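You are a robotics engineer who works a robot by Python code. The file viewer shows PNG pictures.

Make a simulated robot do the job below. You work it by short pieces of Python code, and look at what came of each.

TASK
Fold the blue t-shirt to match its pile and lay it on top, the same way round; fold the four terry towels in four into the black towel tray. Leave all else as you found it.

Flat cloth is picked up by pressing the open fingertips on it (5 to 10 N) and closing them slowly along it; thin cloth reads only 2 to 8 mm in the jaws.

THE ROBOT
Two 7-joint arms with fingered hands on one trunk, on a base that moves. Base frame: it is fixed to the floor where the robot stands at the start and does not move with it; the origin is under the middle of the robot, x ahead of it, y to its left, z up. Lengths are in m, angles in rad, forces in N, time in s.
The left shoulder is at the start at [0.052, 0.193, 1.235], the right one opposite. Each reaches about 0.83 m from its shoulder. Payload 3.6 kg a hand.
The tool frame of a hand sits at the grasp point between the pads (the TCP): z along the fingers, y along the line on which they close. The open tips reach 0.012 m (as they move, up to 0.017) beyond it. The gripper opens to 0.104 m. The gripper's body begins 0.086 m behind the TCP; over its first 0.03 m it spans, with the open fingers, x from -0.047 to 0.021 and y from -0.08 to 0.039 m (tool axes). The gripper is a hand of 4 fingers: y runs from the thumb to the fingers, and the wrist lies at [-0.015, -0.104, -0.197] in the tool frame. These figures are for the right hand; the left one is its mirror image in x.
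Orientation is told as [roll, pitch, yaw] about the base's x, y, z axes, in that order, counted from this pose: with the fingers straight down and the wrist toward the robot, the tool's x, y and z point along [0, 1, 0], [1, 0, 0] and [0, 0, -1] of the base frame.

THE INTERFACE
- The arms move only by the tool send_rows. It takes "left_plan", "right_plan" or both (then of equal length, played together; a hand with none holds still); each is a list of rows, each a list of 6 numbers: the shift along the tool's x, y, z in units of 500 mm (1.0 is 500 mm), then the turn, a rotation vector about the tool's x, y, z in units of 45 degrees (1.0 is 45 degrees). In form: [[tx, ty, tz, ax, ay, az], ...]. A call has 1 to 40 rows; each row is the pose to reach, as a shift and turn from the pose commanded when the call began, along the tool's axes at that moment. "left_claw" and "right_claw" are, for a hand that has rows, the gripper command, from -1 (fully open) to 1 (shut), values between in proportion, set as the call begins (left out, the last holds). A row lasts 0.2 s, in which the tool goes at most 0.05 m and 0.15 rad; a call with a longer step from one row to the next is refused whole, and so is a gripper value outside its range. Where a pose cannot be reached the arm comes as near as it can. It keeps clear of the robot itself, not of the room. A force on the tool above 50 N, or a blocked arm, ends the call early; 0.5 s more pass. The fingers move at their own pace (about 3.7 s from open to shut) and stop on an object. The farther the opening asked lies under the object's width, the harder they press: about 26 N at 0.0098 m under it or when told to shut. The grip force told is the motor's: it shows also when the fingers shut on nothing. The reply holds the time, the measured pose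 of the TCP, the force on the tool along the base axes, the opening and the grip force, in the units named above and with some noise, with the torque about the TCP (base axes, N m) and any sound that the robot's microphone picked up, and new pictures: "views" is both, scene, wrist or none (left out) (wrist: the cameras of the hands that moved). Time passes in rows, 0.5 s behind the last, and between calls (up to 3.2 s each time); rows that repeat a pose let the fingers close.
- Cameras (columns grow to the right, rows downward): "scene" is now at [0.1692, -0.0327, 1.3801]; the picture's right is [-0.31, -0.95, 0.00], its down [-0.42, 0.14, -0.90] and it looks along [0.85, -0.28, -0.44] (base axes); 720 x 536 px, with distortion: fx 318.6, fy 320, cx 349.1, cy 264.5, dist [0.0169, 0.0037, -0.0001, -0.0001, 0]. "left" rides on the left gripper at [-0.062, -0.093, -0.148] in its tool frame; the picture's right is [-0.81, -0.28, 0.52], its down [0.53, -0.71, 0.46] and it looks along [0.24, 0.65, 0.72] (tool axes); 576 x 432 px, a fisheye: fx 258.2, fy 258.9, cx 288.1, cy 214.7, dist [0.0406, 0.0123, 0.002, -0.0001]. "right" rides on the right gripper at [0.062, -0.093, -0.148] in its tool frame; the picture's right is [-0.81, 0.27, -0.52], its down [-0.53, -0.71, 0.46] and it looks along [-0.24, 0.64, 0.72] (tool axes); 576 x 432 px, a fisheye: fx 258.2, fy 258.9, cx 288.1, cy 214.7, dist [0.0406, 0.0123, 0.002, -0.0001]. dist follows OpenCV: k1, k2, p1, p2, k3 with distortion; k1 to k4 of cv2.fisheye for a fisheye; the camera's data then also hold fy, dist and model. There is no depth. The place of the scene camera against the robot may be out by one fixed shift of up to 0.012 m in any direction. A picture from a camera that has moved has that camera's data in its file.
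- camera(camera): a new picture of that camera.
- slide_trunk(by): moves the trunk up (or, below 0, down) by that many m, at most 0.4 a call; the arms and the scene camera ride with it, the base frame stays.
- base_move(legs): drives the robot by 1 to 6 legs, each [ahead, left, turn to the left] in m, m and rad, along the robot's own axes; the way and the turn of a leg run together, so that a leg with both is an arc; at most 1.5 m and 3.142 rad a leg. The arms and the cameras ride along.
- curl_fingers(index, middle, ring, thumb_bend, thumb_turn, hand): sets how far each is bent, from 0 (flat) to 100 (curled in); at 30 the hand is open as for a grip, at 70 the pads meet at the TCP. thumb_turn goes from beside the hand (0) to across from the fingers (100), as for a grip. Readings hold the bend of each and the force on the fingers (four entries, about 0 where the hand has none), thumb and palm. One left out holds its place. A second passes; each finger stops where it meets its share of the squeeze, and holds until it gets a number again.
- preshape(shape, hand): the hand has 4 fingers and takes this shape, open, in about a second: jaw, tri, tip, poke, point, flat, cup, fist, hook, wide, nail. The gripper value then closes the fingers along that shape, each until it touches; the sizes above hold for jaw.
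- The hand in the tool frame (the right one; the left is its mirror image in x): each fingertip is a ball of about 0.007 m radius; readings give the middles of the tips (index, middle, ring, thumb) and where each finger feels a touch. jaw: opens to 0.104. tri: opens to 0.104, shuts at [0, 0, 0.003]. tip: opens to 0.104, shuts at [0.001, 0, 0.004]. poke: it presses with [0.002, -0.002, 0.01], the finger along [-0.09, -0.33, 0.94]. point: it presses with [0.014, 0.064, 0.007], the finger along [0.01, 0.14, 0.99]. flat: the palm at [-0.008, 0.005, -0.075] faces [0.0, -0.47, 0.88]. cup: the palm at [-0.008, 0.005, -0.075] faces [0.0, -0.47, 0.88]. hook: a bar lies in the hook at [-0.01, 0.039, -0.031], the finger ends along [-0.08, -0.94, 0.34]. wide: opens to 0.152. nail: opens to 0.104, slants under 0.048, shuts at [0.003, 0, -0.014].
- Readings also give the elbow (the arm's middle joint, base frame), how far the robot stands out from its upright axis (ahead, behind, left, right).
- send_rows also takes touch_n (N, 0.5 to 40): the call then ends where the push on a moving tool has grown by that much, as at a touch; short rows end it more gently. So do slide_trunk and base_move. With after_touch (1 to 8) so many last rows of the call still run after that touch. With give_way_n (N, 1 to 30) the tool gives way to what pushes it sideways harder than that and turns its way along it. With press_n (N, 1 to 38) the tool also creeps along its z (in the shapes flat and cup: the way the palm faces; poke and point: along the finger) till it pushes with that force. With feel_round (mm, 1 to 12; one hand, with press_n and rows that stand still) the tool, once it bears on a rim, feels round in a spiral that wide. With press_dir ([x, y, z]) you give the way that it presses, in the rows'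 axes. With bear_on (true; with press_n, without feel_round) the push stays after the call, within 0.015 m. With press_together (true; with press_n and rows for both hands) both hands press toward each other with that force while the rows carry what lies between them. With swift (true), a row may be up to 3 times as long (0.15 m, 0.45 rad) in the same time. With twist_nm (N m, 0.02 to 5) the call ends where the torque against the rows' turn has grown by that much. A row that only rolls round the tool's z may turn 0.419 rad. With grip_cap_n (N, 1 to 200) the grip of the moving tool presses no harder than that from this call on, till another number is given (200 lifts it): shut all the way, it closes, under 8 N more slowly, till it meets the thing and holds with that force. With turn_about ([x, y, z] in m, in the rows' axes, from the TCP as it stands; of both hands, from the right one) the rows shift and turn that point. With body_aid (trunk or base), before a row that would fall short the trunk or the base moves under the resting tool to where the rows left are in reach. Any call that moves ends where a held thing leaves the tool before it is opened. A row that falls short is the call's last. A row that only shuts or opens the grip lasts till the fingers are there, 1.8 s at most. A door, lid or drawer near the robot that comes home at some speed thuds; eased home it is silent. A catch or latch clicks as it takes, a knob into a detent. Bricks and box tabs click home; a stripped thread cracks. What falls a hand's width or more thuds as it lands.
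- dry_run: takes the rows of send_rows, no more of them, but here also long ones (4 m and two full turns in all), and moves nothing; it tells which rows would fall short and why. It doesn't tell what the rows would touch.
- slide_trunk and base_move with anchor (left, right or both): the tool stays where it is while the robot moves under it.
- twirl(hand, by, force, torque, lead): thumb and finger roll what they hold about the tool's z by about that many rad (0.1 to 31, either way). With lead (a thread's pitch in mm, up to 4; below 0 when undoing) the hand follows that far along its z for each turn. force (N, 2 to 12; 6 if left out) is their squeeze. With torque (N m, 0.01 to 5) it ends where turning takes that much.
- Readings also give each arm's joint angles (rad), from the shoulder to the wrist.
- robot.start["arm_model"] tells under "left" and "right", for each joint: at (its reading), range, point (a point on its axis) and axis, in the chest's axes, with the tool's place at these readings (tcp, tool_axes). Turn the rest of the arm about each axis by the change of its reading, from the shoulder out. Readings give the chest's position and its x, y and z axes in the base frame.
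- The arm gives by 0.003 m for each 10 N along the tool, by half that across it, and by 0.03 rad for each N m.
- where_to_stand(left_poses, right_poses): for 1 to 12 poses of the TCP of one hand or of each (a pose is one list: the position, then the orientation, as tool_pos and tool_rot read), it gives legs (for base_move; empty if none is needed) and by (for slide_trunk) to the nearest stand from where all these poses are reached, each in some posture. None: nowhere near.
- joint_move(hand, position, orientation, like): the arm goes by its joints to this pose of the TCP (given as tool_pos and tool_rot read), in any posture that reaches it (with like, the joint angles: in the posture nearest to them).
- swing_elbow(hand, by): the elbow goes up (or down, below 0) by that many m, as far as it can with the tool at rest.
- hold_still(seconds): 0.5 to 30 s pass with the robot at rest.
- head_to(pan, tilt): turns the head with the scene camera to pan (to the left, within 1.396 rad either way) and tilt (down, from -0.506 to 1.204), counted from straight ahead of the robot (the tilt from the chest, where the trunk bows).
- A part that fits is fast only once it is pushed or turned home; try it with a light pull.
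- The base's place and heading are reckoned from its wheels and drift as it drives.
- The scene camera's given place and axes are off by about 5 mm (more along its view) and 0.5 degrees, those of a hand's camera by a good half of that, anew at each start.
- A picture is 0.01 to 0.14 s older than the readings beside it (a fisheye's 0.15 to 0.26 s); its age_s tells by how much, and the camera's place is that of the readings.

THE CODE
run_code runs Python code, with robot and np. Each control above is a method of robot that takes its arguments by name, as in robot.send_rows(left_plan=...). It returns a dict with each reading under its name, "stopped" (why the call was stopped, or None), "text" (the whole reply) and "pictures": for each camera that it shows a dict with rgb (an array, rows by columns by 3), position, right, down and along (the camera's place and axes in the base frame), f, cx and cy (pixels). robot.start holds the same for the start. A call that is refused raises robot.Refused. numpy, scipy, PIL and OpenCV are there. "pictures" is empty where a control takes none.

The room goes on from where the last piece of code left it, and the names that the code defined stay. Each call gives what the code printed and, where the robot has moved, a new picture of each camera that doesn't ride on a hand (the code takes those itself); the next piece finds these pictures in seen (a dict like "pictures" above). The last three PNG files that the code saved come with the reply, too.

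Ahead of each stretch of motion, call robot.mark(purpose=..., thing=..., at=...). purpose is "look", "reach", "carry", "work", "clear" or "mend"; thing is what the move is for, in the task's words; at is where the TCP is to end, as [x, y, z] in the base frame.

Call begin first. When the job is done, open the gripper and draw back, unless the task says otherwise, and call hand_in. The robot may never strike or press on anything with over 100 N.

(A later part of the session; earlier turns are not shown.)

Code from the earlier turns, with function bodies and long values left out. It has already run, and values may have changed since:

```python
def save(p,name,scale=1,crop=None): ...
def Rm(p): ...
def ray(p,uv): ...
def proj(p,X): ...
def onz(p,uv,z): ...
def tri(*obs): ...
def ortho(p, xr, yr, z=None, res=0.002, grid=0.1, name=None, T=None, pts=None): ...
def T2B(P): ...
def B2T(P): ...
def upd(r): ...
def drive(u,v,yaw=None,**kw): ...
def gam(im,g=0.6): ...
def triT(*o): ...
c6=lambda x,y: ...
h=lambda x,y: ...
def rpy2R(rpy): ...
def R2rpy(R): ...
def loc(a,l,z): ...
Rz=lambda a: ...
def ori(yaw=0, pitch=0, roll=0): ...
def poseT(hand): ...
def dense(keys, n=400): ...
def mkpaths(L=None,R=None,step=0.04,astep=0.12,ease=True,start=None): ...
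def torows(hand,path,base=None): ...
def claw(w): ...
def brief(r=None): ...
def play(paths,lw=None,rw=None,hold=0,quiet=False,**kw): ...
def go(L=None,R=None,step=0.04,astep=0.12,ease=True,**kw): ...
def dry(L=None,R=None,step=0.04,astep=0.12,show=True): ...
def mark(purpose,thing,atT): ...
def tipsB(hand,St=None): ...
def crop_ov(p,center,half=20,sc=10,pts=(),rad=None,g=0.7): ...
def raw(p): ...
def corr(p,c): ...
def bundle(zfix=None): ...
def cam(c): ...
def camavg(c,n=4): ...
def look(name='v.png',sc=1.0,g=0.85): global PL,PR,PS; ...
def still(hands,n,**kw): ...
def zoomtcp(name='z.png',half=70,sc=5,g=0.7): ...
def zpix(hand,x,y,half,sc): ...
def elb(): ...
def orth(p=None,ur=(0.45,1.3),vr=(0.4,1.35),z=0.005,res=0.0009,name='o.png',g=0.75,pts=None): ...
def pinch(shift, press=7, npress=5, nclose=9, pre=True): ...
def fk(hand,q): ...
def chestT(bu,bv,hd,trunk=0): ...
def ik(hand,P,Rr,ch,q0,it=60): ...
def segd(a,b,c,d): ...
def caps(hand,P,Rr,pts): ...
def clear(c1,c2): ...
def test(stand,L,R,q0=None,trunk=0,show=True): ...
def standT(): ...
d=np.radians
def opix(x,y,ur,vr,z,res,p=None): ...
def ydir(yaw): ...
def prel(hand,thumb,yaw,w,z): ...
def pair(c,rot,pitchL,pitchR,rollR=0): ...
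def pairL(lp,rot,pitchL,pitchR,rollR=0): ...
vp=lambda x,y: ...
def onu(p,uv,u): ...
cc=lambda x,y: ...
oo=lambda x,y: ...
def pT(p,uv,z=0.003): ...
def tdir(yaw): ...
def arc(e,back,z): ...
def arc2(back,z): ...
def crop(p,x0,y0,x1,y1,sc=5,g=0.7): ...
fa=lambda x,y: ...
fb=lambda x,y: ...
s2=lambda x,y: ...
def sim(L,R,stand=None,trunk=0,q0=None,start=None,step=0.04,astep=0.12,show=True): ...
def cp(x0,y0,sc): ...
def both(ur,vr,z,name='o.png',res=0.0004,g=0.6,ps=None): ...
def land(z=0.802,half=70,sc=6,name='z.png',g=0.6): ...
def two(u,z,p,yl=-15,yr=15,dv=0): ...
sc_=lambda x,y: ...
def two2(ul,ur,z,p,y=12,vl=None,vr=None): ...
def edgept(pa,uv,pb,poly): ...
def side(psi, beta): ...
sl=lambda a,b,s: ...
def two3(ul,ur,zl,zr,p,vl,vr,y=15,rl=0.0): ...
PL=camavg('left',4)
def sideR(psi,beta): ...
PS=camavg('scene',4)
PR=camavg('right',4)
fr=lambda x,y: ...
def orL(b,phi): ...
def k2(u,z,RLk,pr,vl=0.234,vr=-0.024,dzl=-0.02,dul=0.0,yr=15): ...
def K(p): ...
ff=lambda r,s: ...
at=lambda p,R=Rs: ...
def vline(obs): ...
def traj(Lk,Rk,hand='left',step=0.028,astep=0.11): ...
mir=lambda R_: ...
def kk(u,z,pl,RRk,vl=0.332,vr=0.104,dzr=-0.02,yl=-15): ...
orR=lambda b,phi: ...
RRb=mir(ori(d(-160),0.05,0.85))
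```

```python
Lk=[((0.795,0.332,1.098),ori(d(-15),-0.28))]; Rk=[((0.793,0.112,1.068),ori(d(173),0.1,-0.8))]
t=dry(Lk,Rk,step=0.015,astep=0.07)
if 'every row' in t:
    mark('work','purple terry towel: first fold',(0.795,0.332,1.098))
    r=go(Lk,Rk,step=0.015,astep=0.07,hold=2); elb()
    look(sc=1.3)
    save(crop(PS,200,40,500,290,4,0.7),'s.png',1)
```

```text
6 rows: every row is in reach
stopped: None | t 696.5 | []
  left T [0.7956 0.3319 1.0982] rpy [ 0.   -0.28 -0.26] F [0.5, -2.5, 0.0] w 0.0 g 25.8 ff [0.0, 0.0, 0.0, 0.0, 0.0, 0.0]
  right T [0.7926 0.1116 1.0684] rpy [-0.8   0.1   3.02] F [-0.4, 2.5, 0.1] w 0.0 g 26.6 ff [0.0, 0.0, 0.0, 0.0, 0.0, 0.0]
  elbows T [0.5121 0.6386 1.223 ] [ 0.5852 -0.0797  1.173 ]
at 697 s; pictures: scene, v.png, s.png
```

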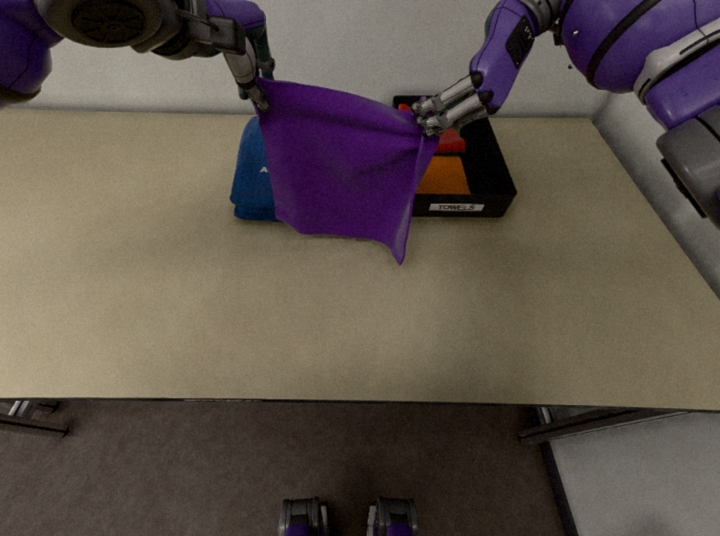

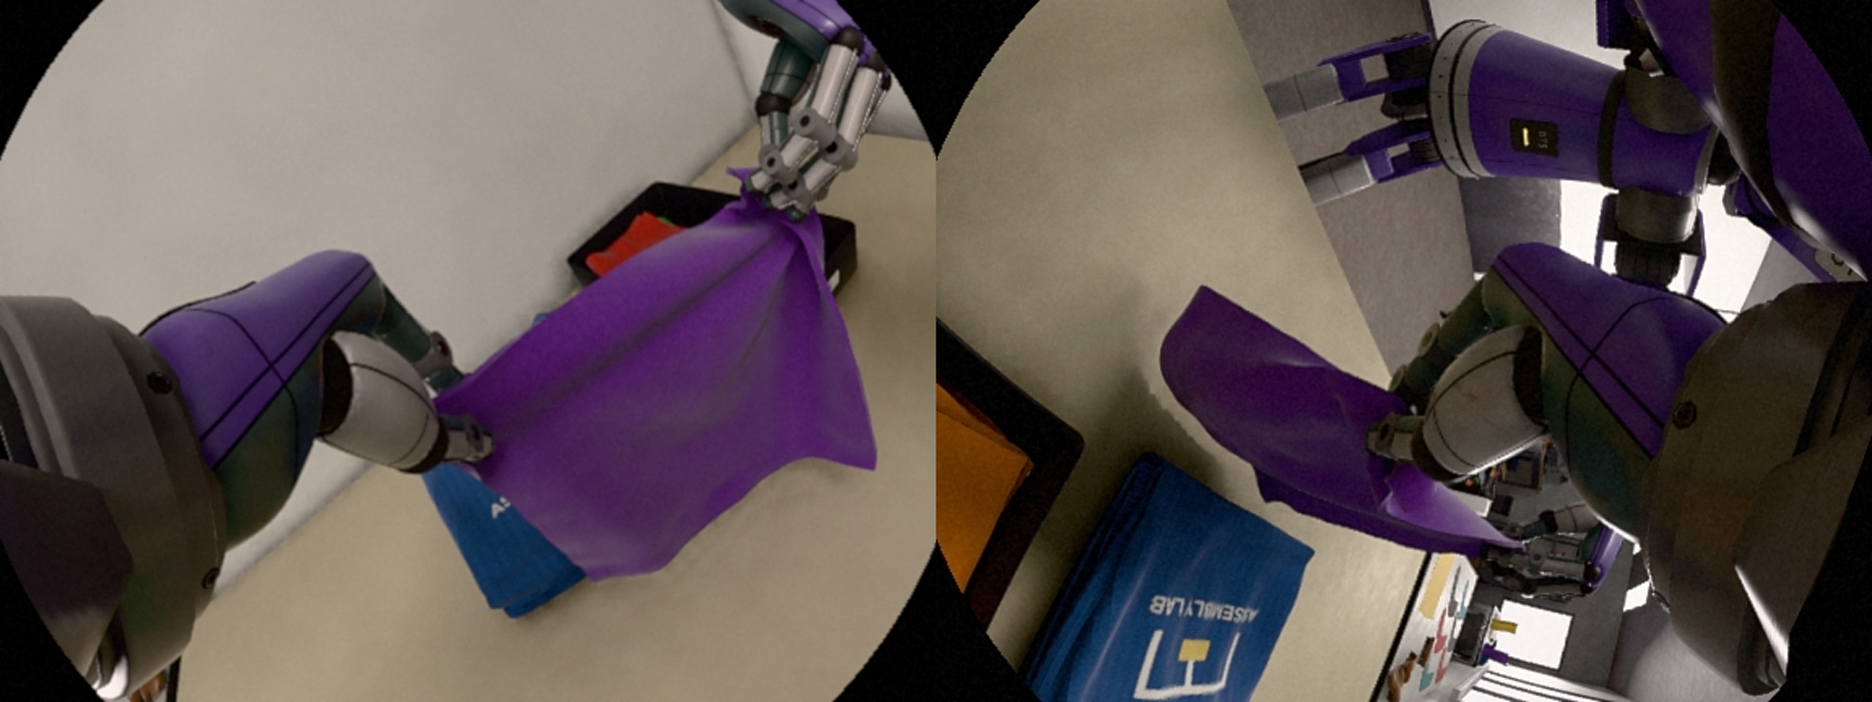

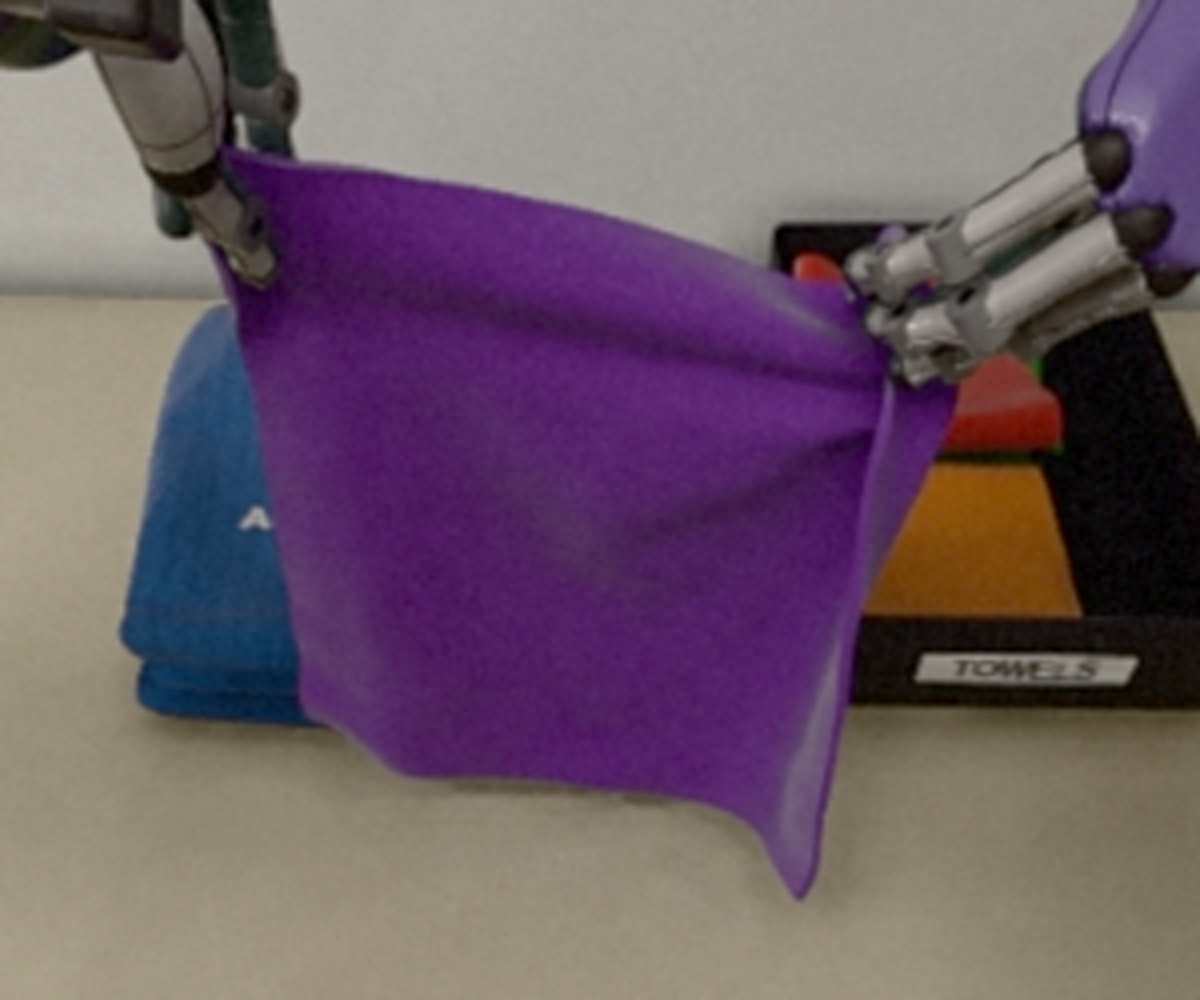

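```python
sc_=lambda x,y:(200+x/4,40+y/4); lc=lambda x,y:(x/1.625,y/1.625); rc=lambda x,y:((x-936)/1.625,y/1.625)
print('C',triT((PS,sc_(802,898)),(PL,lc(874,469)),(PR,rc(1203,286))))
print('D',triT((PS,sc_(304,712)),(PL,lc(593,581))))
print('bump',triT((PS,sc_(410,775)),(PL,lc(660,568))))
print('curl',triT((PS,sc_(745,820)),(PL,lc(800,459))))
for x,y in [(700,524),(730,503),(760,484),(830,461)]:
    best=None
    for a,b in [(410,775),(460,777),(510,778),(560,782),(610,790),(660,796),(700,803),(745,820),(765,850),(785,880)]:
        X,e=triT((PS,sc_(a,b)),(PL,lc(x,y))); e=np.abs(e).sum()
        if best is None or e<best[0]: best=(e,X,(a,b))
    print(best)
```

```text
C (array([0.7083, 0.1285, 0.8444]), [[-0.9, -0.4], [1.3, -0.2], [-0.7, 0.1]])
D (array([0.8178, 0.3661, 0.8449]), [[0.2, -0.0], [-0.2, 0.2]])
bump (array([0.7927, 0.313 , 0.8269]), [[0.3, -0.1], [-0.2, 0.3]])
curl (array([0.7771, 0.1461, 0.8098]), [[-0.6, 0.4], [0.2, -0.9]])
(np.float64(4.8999999999999995), array([0.8003, 0.2614, 0.8176]), (510, 778))
(np.float64(6.3), array([0.8055, 0.2168, 0.7962]), (610, 790))
(np.float64(3.0999999999999996), array([0.7903, 0.1895, 0.8118]), (660, 796))
(np.float64(0.30000000000000004), array([0.7485, 0.1384, 0.825 ]), (765, 850))
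at 697 s; pictures: none, as the robot has not moved
```

```python
RRc=ori(d(173),0.1,-0.8)
L1=[((0.771,0.338,1.083),ori(d(-15),-0.25)),((0.751,0.370,1.073),ori(d(-12),-0.22)),((0.736,0.412,1.068),ori(d(-10),-0.18))]
R1=[((0.768,0.119,1.040),RRc),((0.748,0.153,1.023),ori(d(171),0.1,-0.8)),((0.733,0.196,1.018),ori(d(168),0.1,-0.82))]
def kk(u,z,pl,RRk,vl=0.415,vr=0.194,dzr=-0.03,yl=-10):
    return ((u,vl,z),ori(d(yl),pl)),((u,vr,z+dzr),RRk)
lay=[kk(0.665,1.003,-0.02,sl(RRc,RRb,0.6),dzr=-0.035),kk(0.585,0.92,0.18,RRb),
     kk(0.612,0.918,0.22,orR(46,30)),kk(0.66,0.90,0.26,orR(54,54)),kk(0.695,0.867,0.3,orR(60,72)),kk(0.72,0.835,0.32,orR(62,82),dzr=0)]
La=L1+[k[0] for k in lay]; Ra=R1+[k[1] for k in lay]
for hd_ in ('left','right'):
    tr=traj(La,Ra,hd_); print(np.round(tr[::2],2))
sim(La,Ra,step=0.028,astep=0.11)
t=dry(La,Ra,step=0.02,astep=0.1)
```

```text
[[ 1.86  0.91 -1.4   2.11  0.81 -1.16  1.05  0.51  0.64  1.22  0.  ]
 [ 1.83  1.01 -1.41  2.22  0.81 -1.19  1.09  0.48  0.66  1.22  0.  ]
 [ 1.83  1.17 -1.41  2.25  0.88 -1.15  1.03  0.44  0.69  1.22  0.  ]
 [ 1.79  1.22 -1.44  2.34  0.9  -1.19  1.06  0.43  0.7   1.22  0.  ]
 [ 1.72  1.26 -1.5   2.42  0.84 -1.2   1.11  0.42  0.7   1.21  0.  ]
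 [ 1.63  1.28 -1.56  2.48  0.76 -1.2   1.17  0.41  0.7   1.2   0.  ]
 [ 1.56  1.27 -1.61  2.49  0.73 -1.22  1.19  0.41  0.7   1.19  0.  ]
 [ 1.57  1.24 -1.6   2.44  0.79 -1.22  1.16  0.42  0.7   1.19  0.  ]
 [ 1.59  1.2  -1.59  2.36  0.85 -1.21  1.11  0.43  0.69  1.19  0.  ]
 [ 1.61  1.14 -1.59  2.25  0.9  -1.19  1.06  0.44  0.68  1.18  0.  ]
 [ 1.61  1.08 -1.59  2.13  0.93 -1.17  1.    0.46  0.67  1.18  0.  ]
 [ 1.59  1.   -1.6   1.99  0.96 -1.12  0.94  0.48  0.66  1.17  0.  ]
 [ 1.56  0.91 -1.62  1.8   0.99 -1.06  0.87  0.49  0.64  1.15  0.  ]]
[[ 1.62  0.46 -0.86  0.94  1.94 -1.98 -2.7   0.58 -0.09  1.16  0.  ]
 [ 1.48  0.52 -0.85  1.21  1.95 -1.84 -2.58  0.56 -0.11  1.13  0.  ]
 [ 1.42  0.49 -0.86  1.36  1.93 -1.69 -2.44  0.56 -0.1   1.11  0.  ]
 [ 1.28  0.58 -0.85  1.57  1.92 -1.58 -2.37  0.53 -0.12  1.08  0.  ]
 [ 1.15  0.66 -0.85  1.73  1.89 -1.47 -2.35  0.49 -0.15  1.06  0.  ]
 [ 1.01  0.73 -0.86  1.86  1.84 -1.36 -2.35  0.46 -0.16  1.05  0.  ]
 [ 0.87  0.78 -0.87  1.94  1.79 -1.24 -2.37  0.43 -0.18  1.04  0.  ]
 [ 0.94  0.7  -0.88  1.75  1.93 -1.37 -2.31  0.45 -0.16  1.03  0.  ]
 [ 1.    0.61 -0.9   1.53  2.05 -1.49 -2.25  0.47 -0.13  1.03  0.  ]
 [ 1.02  0.59 -0.9   1.45  2.06 -1.42 -2.1   0.48 -0.13  1.03  0.  ]
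 [ 1.04  0.57 -0.9   1.36  2.06 -1.36 -1.95  0.48 -0.12  1.03  0.  ]
 [ 1.04  0.53 -0.92  1.26  2.03 -1.26 -1.84  0.49 -0.11  1.03  0.  ]
 [ 1.06  0.51 -0.92  1.21  2.01 -1.16 -1.67  0.49 -0.11  1.03  0.  ]]
sim: max err [0.0015 0.0003] min clear 0.160 min elbow z [1.1492 1.0259] R elbow v min -0.18 j4 max [2.49 1.94] q end [ 1.6  0.9 -1.6  1.8  1.  -1.   0.8] [ 1.1  0.5 -0.9  1.2  2.  -1.1 -1.6]
33 rows: every row is in reach
at 697 s; pictures: scene
```

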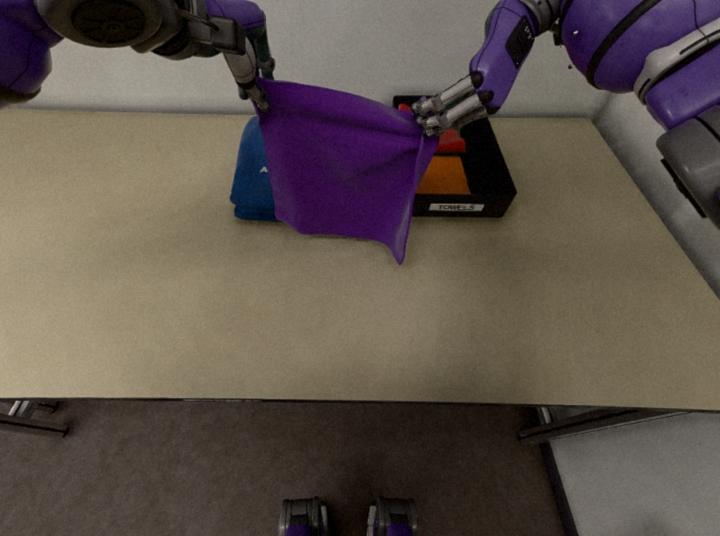

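```python
mark('work','purple terry towel: first fold',(0.736,0.412,1.068))
r=go(L1,R1,step=0.015,astep=0.08,hold=1); elb()
look(sc=1.3)
save(crop(PS,150,60,450,310,4,0.7),'s.png',1)
```

```text
stopped: None | t 699.5 | []
  left T [0.735  0.4118 1.0671] rpy [-0.   -0.19 -0.18] F [0.5, -2.5, -0.9] w 0.0 g 25.9 ff [0.0, 0.0, 0.1, 0.0, 0.0, 0.0]
  right T [0.7332 0.1959 1.0177] rpy [-0.82  0.1   2.94] F [0.0, 2.1, 0.3] w 0.0 g 25.5 ff [0.0, 0.0, 0.0, 0.1, 0.0, 0.0]
  elbows T [0.4384 0.6904 1.221 ] [ 0.5536 -0.1     1.106 ]
at 700 s; pictures: scene, v.png, s.png
```

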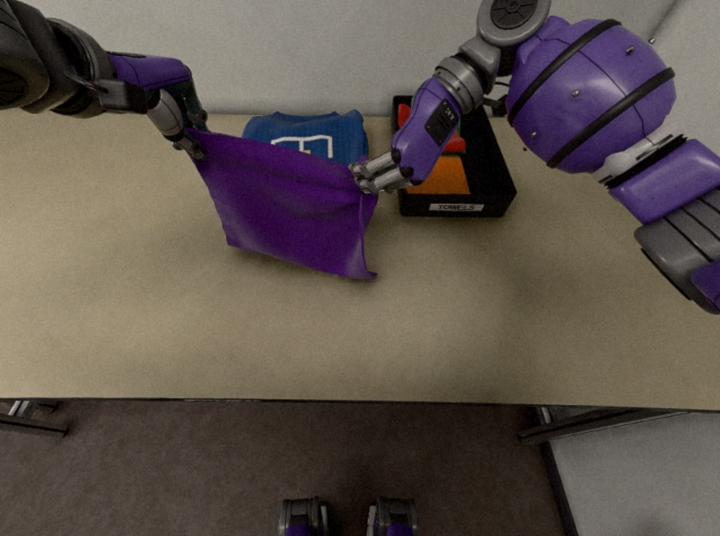

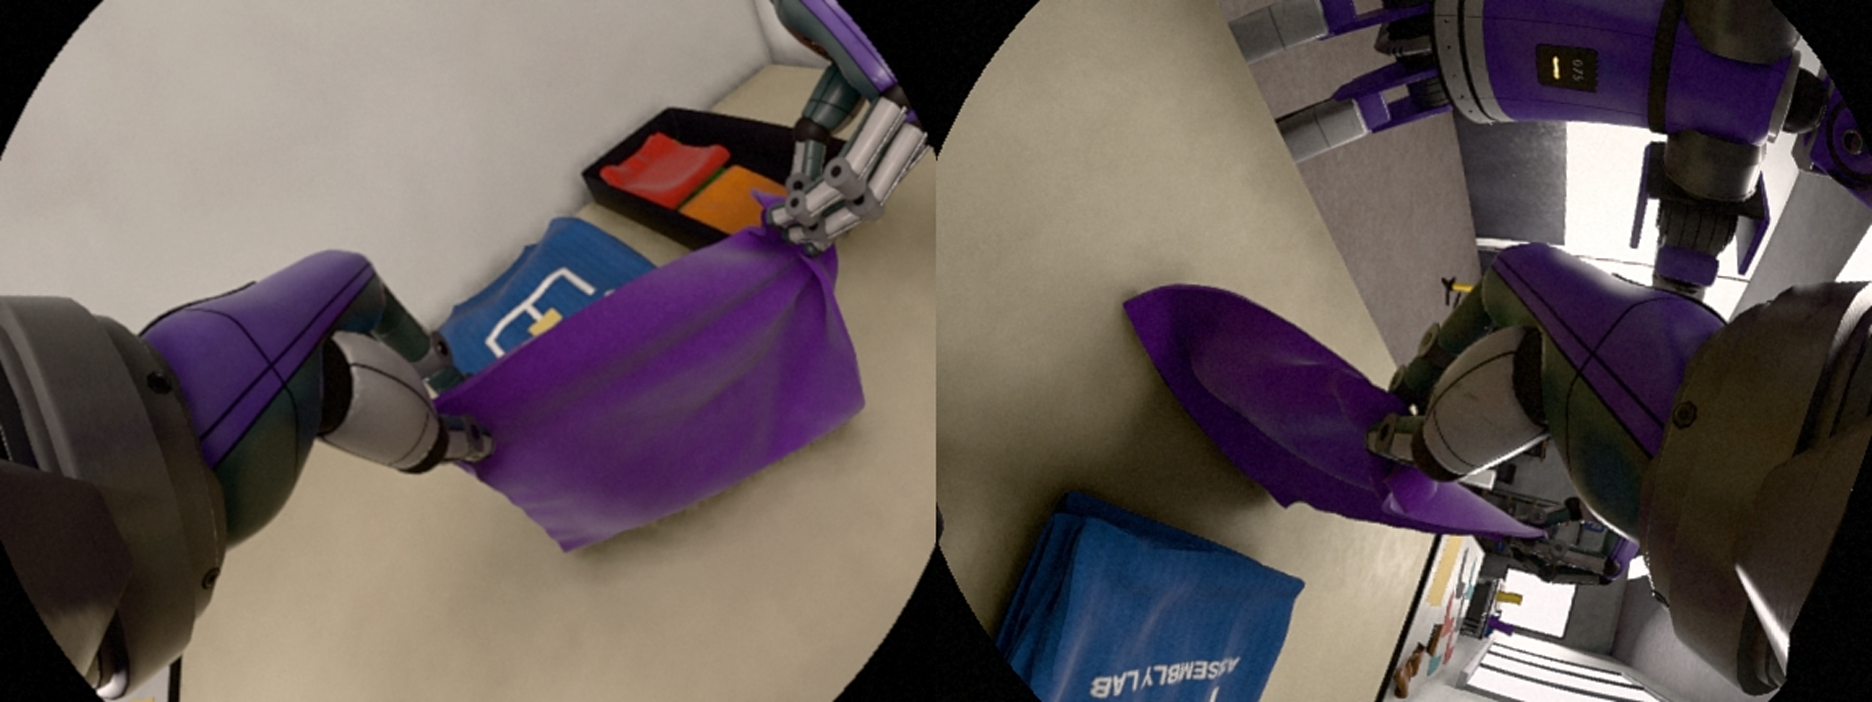

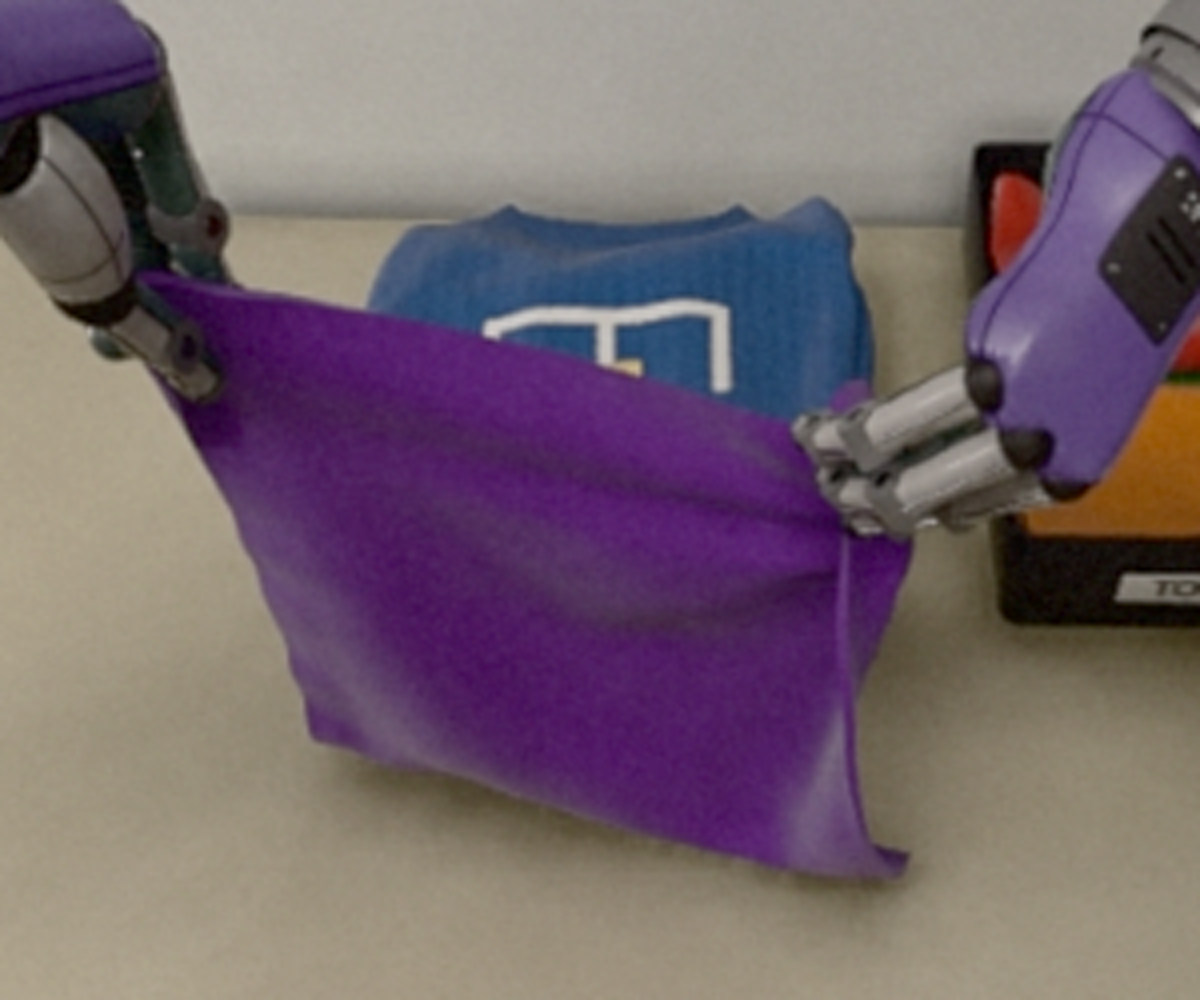

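```python
for p in [(1124,304),(1150,350),(1180,402),(1220,450),(1260,485),(1287,507)]:
    print(p,pT(PR,rc(*p),0.004))
print('C',triT((PS,(150+908/4,60+855/4)),(PR,rc(1124,304))))
print('D',triT((PS,(150+312/4,60+738/4)),(PL,lc(565,551)),(PR,rc(1287,507))))
```

```text
(1124, 304) [0.7119 0.1691 0.803 ]
(1150, 350) [0.7246 0.2088 0.803 ]
(1180, 402) [0.7425 0.2598 0.803 ]
(1220, 450) [0.7579 0.3291 0.803 ]
(1260, 485) [0.7682 0.4091 0.803 ]
(1287, 507) [0.7766 0.4768 0.803 ]
C (array([0.7124, 0.1668, 0.806 ]), [[-0.3, -0.2], [-0.3, -0.6]])
D (array([0.7752, 0.4615, 0.812 ]), [[0.9, 0.4], [-1.9, -0.5], [0.1, -1.0]])
at 700 s; pictures: none, as the robot has not moved
```

```python
def frame(C_,sk):
    a=np.array([-np.cos(sk),np.sin(sk)]); b=np.array([np.sin(sk),np.cos(sk)])
    return lambda s,t,z: tuple(np.r_[np.array(C_)+a*s+b*t,z])
sk=d(7); F=frame((0.712,0.168),sk); Rs=Rz(-sk)
L2=[(F(0.045,0.253,1.04),ori(d(-13),-0.12)),(F(0.10,0.262,0.985),ori(d(-15),0.0)),(F(0.165,0.265,0.905),ori(d(-17),0.18))]
R2=[(F(0.030,0.034,0.995),ori(d(165),0.1,-0.82)),(F(0.09,0.042,0.955),ori(d(160),0.08,-0.84)),(F(0.16,0.045,0.888),Rs@RRb)]
print(np.round([k[0] for k in L2],3),np.round([k[0] for k in R2],3))
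print([np.linalg.norm(np.subtract(a[0],b[0])).round(3) for a,b in zip(L2,R2)])
sim(L2,R2,step=0.018,astep=0.1)
t=dry(L2,R2,step=0.018,astep=0.1)
```

```text
[[0.698 0.425 1.04 ]
 [0.645 0.44  0.985]
 [0.581 0.451 0.905]] [[0.686 0.205 0.995]
 [0.628 0.221 0.955]
 [0.559 0.232 0.888]]
[np.float64(0.224), np.float64(0.222), np.float64(0.221)]
sim: max err [0.0001 0.0001] min clear 0.161 min elbow z [1.2021 1.024 ] R elbow v min -0.17 j4 max [2.44 2.1 ] q end [ 1.5  1.4 -1.7  2.4  0.8 -1.   0.9] [ 0.8  0.8 -0.9  2.1  1.6 -1.1 -2.1]
15 rows: every row is in reach
at 700 s; pictures: scene
```

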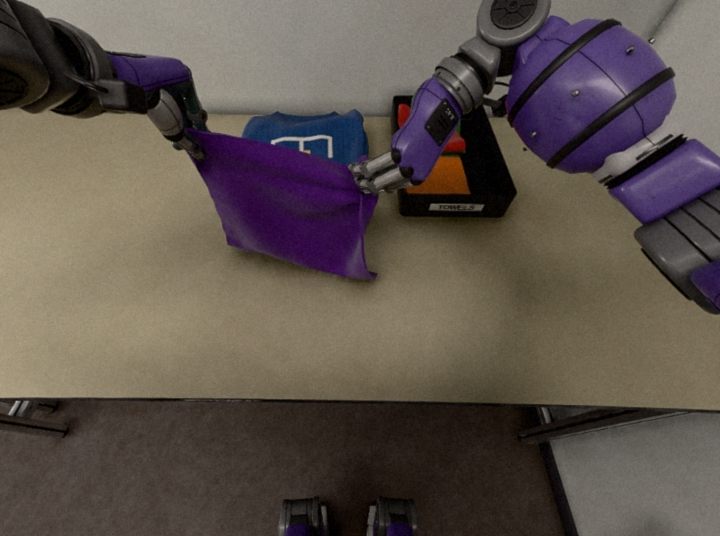

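```python
mark('work','purple terry towel: first fold',L2[-1][0])
r=go(L2,R2,step=0.018,astep=0.1,hold=1); elb()
look(sc=1.3)
save(crop(PS,130,180,430,430,4,0.7),'s.png',1)
```

```text
stopped: None | t 703.4 | []
  left T [0.5807 0.4512 0.9059] rpy [ 0.    0.18 -0.29] F [0.4, -0.8, -0.2] w 0.0 g 26.0 ff [0.1, 0.1, 0.0, 0.0, 0.0, 0.0]
  right T [0.5586 0.2334 0.8889] rpy [-0.85  0.05  2.66] F [0.4, 1.4, 0.0] w 0.0 g 25.7 ff [0.0, 0.0, 0.0, 0.1, 0.0, 0.0]
  elbows T [0.3653 0.715  1.199 ] [ 0.4181 -0.1721  1.025 ]
at 703 s; pictures: scene, v.png, s.png
```

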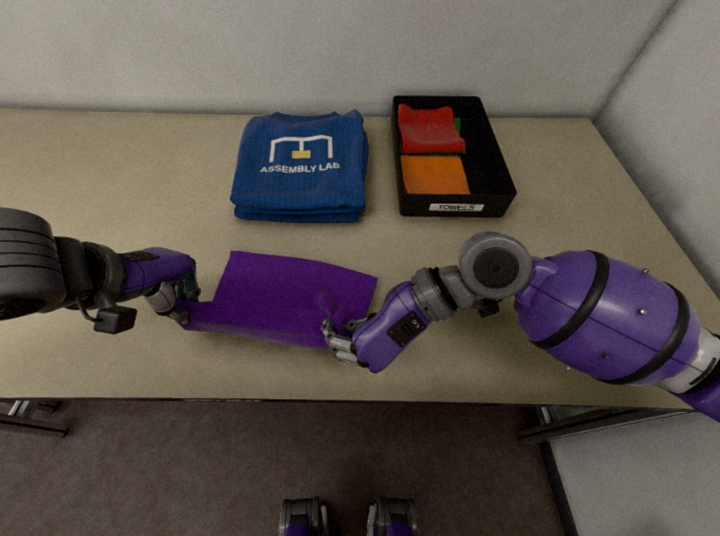

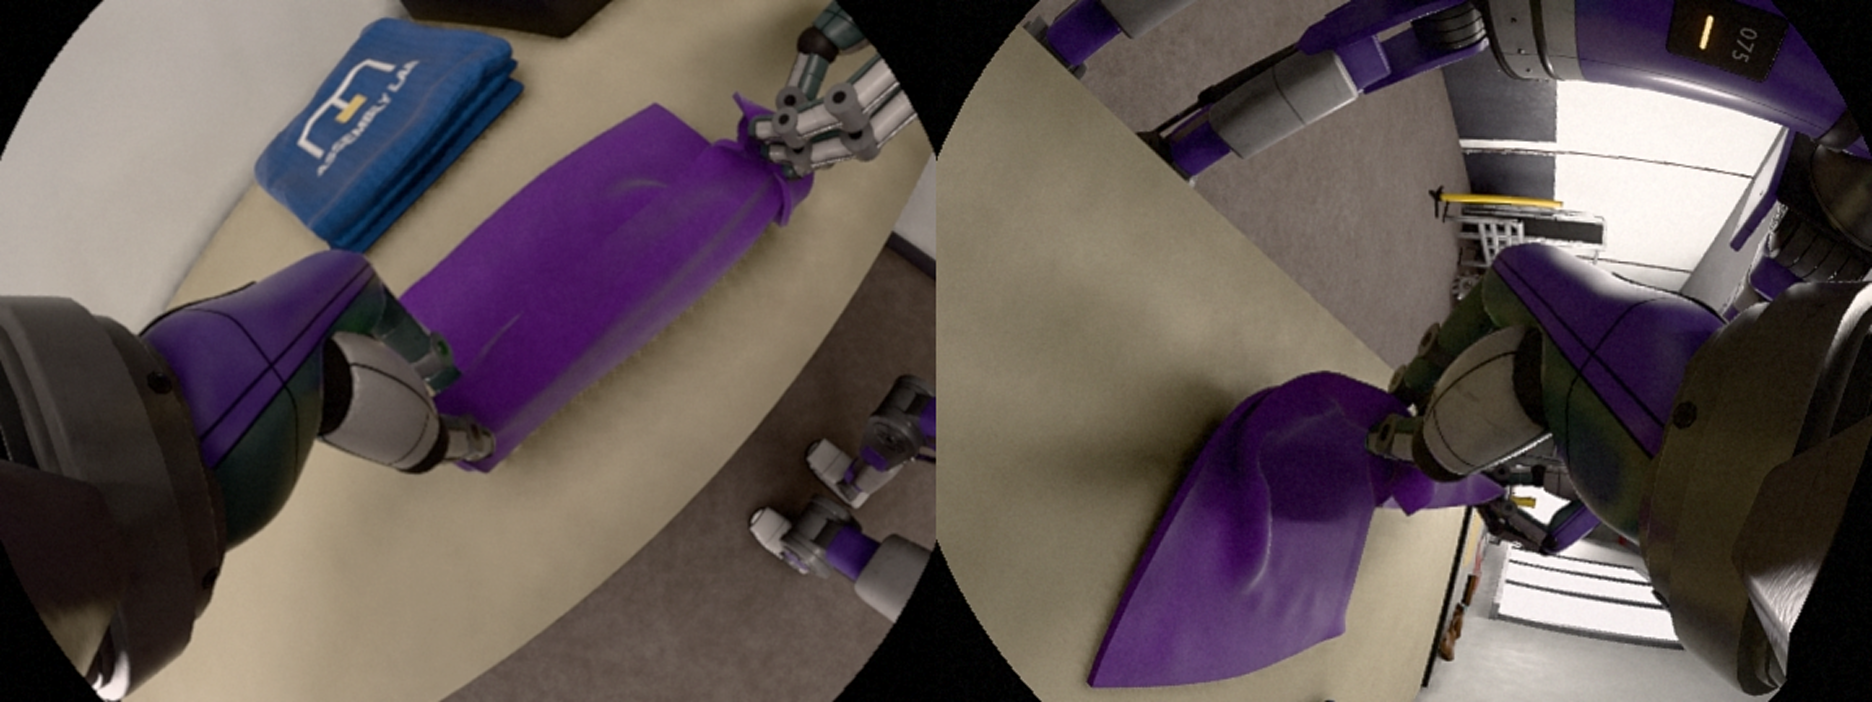

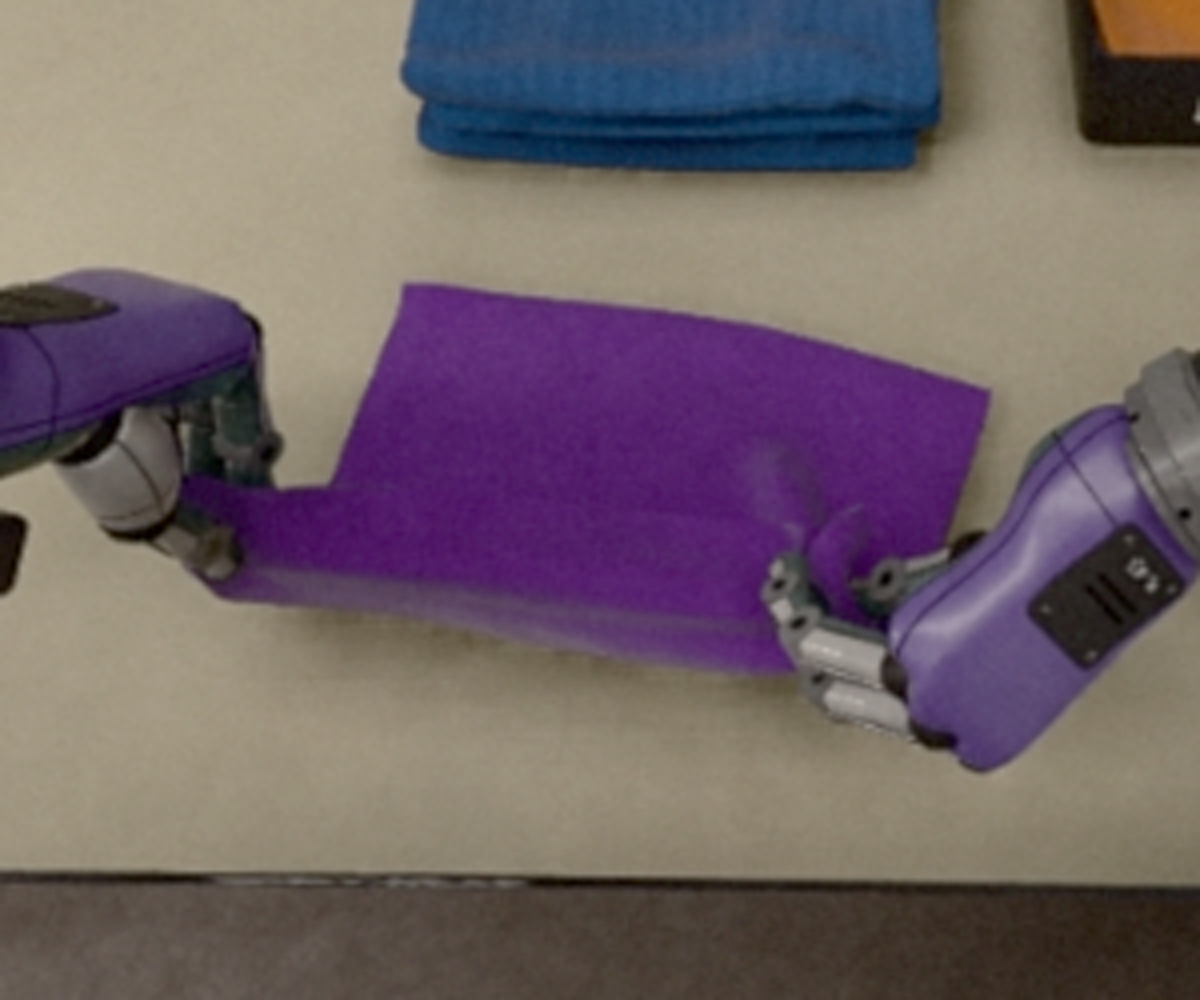

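```python
sc_=lambda x,y:(130+x/4,180+y/4)
for n,p in [('D',(404,284)),('e1',(600,300)),('e2',(770,328)),('C',(991,391)),('Lside',(333,484)),('Rside',(950,540))]:
    print(n,pT(PS,sc_(*p),0.005))
print('C',triT((PS,sc_(991,391)),(PL,lc(655,103)),(PR,rc(1092,683))))
print('D',triT((PS,sc_(404,284)),(PR,rc(1344,632))))
print('B',triT((PL,lc(736,93)),(PR,rc(1505,494))))
P_,R_=poseT('right'); X=triT((PL,lc(736,93)),(PR,rc(1505,494)))[0]; print(R_.T@(X-P_))
for ph in [(46,30),(54,54),(60,72),(62,82)]: print(np.round(orR(*ph),2), np.round(R2rpy(orR(*ph)),2))
```

```text
D [0.766  0.4581 0.804 ]
e1 [0.7566 0.3584 0.804 ]
e2 [0.74   0.2725 0.804 ]
C [0.7042 0.1651 0.804 ]
Lside [0.6536 0.4665 0.804 ]
Rside [0.6268 0.1869 0.804 ]
C (array([0.7051, 0.1666, 0.8023]), [[-0.9, 0.0], [0.7, -0.3], [-1.1, 1.1]])
D (array([0.7653, 0.4568, 0.8068]), [[0.2, -0.6], [-0.1, -0.7]])
B (array([0.5779, 0.2638, 0.9355]), [[-2.4, -2.2], [-0.9, -2.7]])
[-0.0585 -0.0053 -0.0037]
[[-0.5  -0.87  0.  ]
 [-0.62  0.36  0.69]
 [-0.6   0.35 -0.72]] [-0.7  -0.35  2.75]
[[-0.81 -0.59  0.  ]
 [-0.48  0.65  0.59]
 [-0.35  0.48 -0.81]] [-0.4 -0.5  2.3]
[[-0.95 -0.31  0.  ]
 [-0.27  0.82  0.5 ]
 [-0.15  0.48 -0.87]] [-0.18 -0.5   1.93]
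[[-0.99 -0.14  0.  ]
 [-0.12  0.87  0.47]
 [-0.07  0.46 -0.88]] [-0.07 -0.48  1.73]
at 703 s; pictures: none, as the robot has not moved
```

```python
sk=d(11.6); F=frame((0.705,0.166),sk); Rs=Rz(-sk)
L3=[(F(0.145,0.262,0.915),ori(d(-17),0.25)),(F(0.092,0.269,0.90),ori(d(-17),0.33)),(F(0.056,0.273,0.867),ori(d(-17),0.42)),(F(0.030,0.274,0.835),ori(d(-17),0.48))]
R3=[(F(0.138,0.040,0.898),Rs@orR(44,24)),(F(0.10,0.045,0.888),Rs@orR(46,38)),(F(0.070,0.048,0.866),Rs@orR(48,50)),(F(0.050,0.049,0.845),Rs@orR(50,58))]
print([np.linalg.norm(np.subtract(a[0],b[0])).round(3) for a,b in zip(L3,R3)])
for P_,R_ in R3+L3:
    sg=1 if P_[1]<0.3 else -1
    print(np.round(P_,3),'cam',np.round(P_+R_@[0.062*sg,-0.093,-0.148],3),'wrist',np.round(P_+R_@[-0.015*sg,-0.104,-0.197],3),'back',np.round(P_+R_@[-0.02*sg,0.06,-0.09],3))
sim(L3,R3,step=0.018,astep=0.1)
t=dry(L3,R3,step=0.018,astep=0.1)
```

```text
[np.float64(0.223), np.float64(0.224), np.float64(0.225), np.float64(0.226)]
[0.578 0.233 0.898] cam [0.602 0.052 0.933] wrist [0.644 0.054 1.014] back [0.525 0.208 0.991]
[0.616 0.23  0.888] cam [0.614 0.048 0.921] wrist [0.67  0.041 0.993] back [0.577 0.213 0.989]
[0.646 0.227 0.866] cam [0.622 0.047 0.902] wrist [0.686 0.031 0.966] back [0.62  0.216 0.972]
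[0.666 0.224 0.845] cam [0.626 0.048 0.887] wrist [0.694 0.026 0.944] back [0.649 0.217 0.953]
[0.616 0.452 0.915] cam [0.546 0.408 1.081] wrist [0.57  0.481 1.132] back [0.698 0.447 0.987]
[0.669 0.448 0.9  ] cam [0.613 0.4   1.07 ] wrist [0.64  0.472 1.12 ] back [0.757 0.442 0.966]
[0.705 0.445 0.867] cam [0.663 0.393 1.04 ] wrist [0.695 0.463 1.089] back [0.798 0.437 0.925]
[0.731 0.44  0.835] cam [0.699 0.385 1.009] wrist [0.734 0.455 1.058] back [0.827 0.432 0.887]
sim: max err [0.0002 0.0003] min clear 0.160 min elbow z [1.1487 1.0036] R elbow v min -0.17 j4 max [2.43 2.07] q end [ 1.6  0.8 -1.6  1.5  1.2 -1.1  0.5] [ 0.9  0.6 -0.9  1.4  2.1 -1.1 -1.9]
13 rows: every row is in reach
at 703 s; pictures: scene
```

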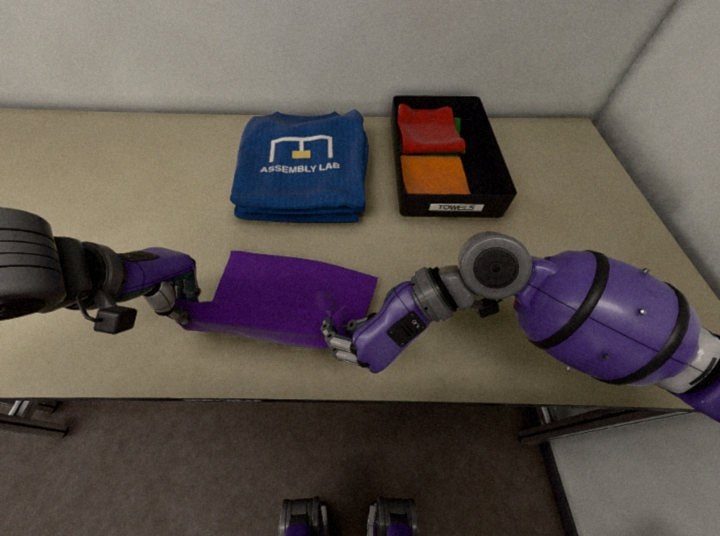

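```python
L3[-1]=(L3[-1][0],ori(d(-17),0.43)); L3[-2]=(L3[-2][0],ori(d(-17),0.39))
mark('work','purple terry towel: first fold',L3[-1][0])
r=go(L3,R3,step=0.018,astep=0.1,hold=1); elb()
look(sc=1.3)
save(crop(PS,130,180,430,430,4,0.7),'s.png',1)
```

```text
stopped: None | t 706.7 | []
  left T [0.7301 0.4395 0.8342] rpy [-0.    0.43 -0.3 ] F [0.3, -1.6, -0.4] w 0.0 g 26.3 ff [0.0, 0.1, 0.0, 0.0, 0.0, 0.1]
  right T [0.6654 0.2243 0.8445] rpy [-0.42 -0.58  2.05] F [0.4, 2.7, -0.1] w 0.0 g 25.7 ff [0.1, 0.0, 0.1, 0.1, 0.0, 0.1]
  elbows T [0.5089 0.627  1.155 ] [ 0.4499 -0.1177  1.002 ]
at 707 s; pictures: scene, v.png, s.png
```

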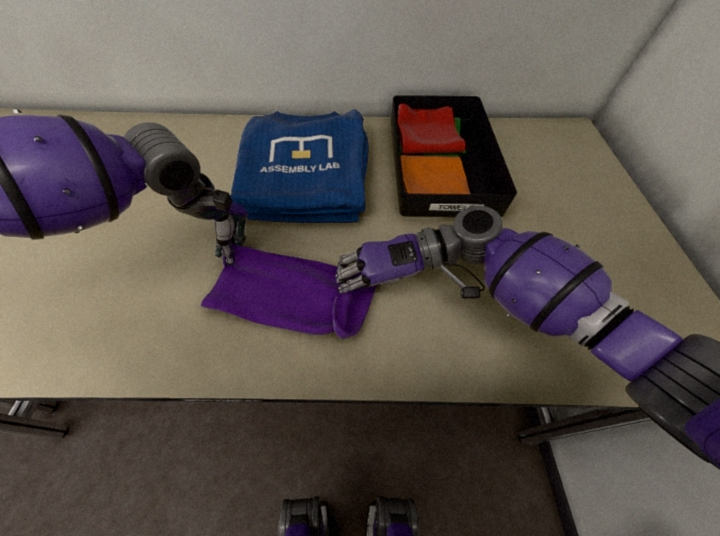

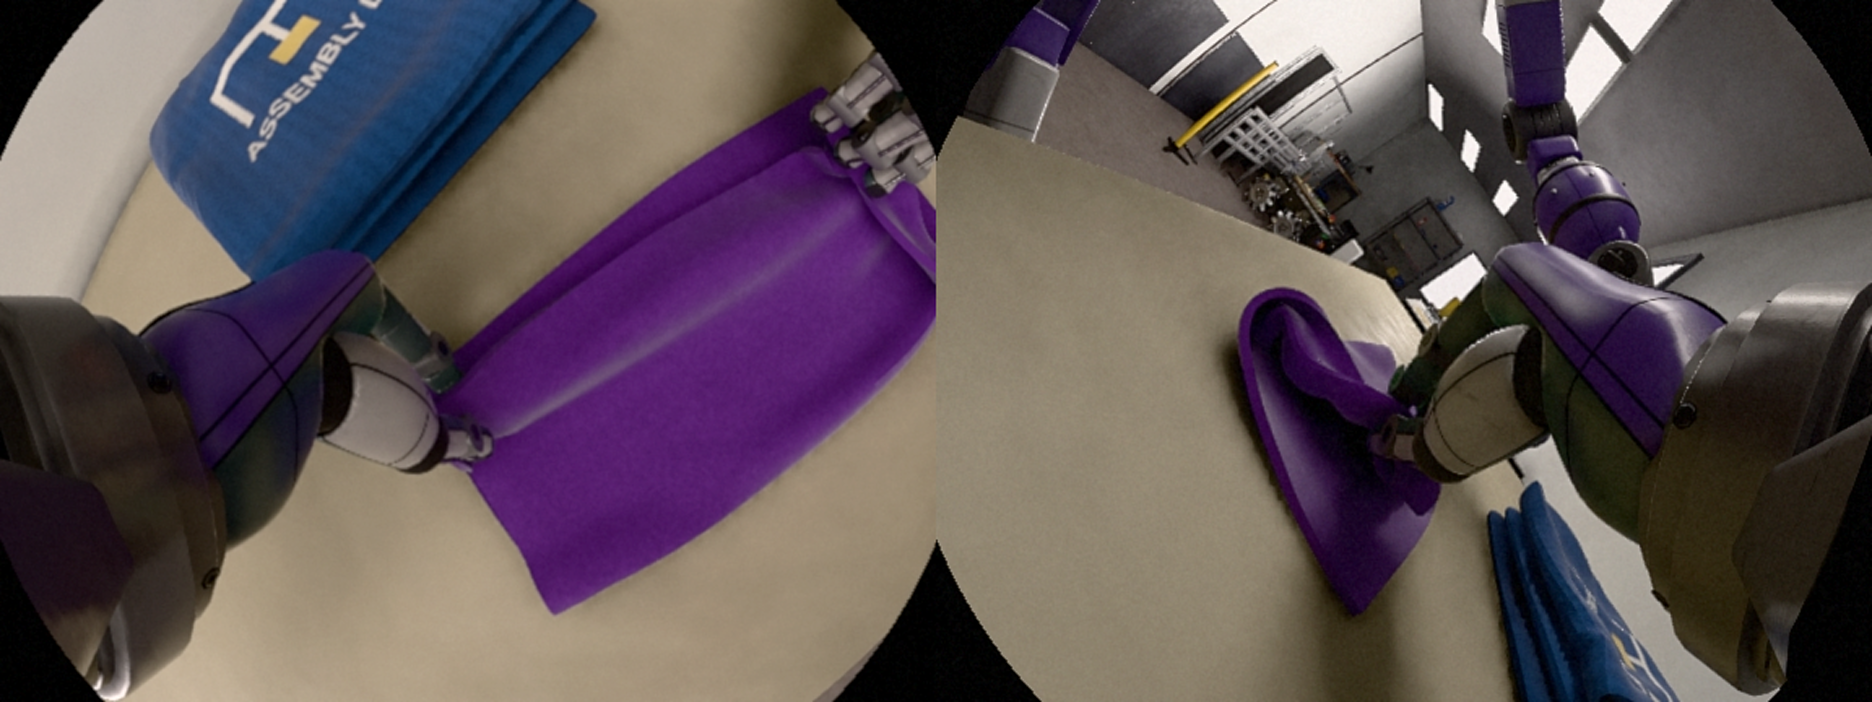

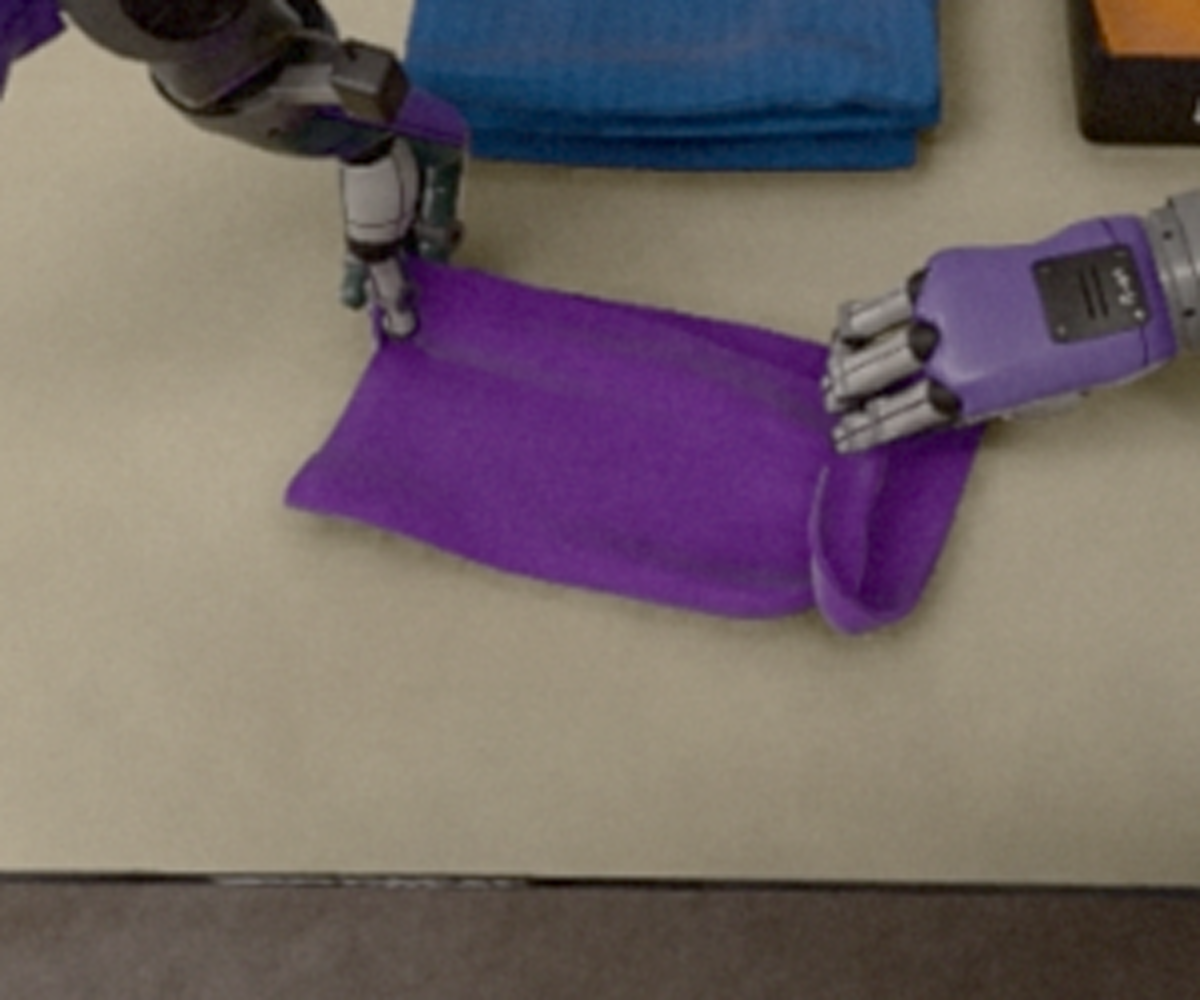

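```python
mark('clear','purple terry towel',poseT('right')[0])
r=still(('right',),7,right_claw=claw(0.045))
look(sc=1.3)
save(crop(PS,130,180,430,430,4,0.7),'s.png',1)
```

```text
stopped: None | t 709.0 | []
  left T [0.7301 0.4395 0.8342] rpy [-0.    0.43 -0.3 ] F [0.4, 0.2, -0.4] w 0.0 g 26.3 ff [0.0, 0.0, 0.0, 0.1, 0.0, 0.1]
  right T [0.6652 0.2236 0.8446] rpy [-0.41 -0.58  2.05] F [0.4, 0.5, 0.0] w 0.0443 g 0.0 ff [0.1, 0.1, 0.1, 0.0, 0.0, 0.0]
at 709 s; pictures: scene, v.png, s.png
```

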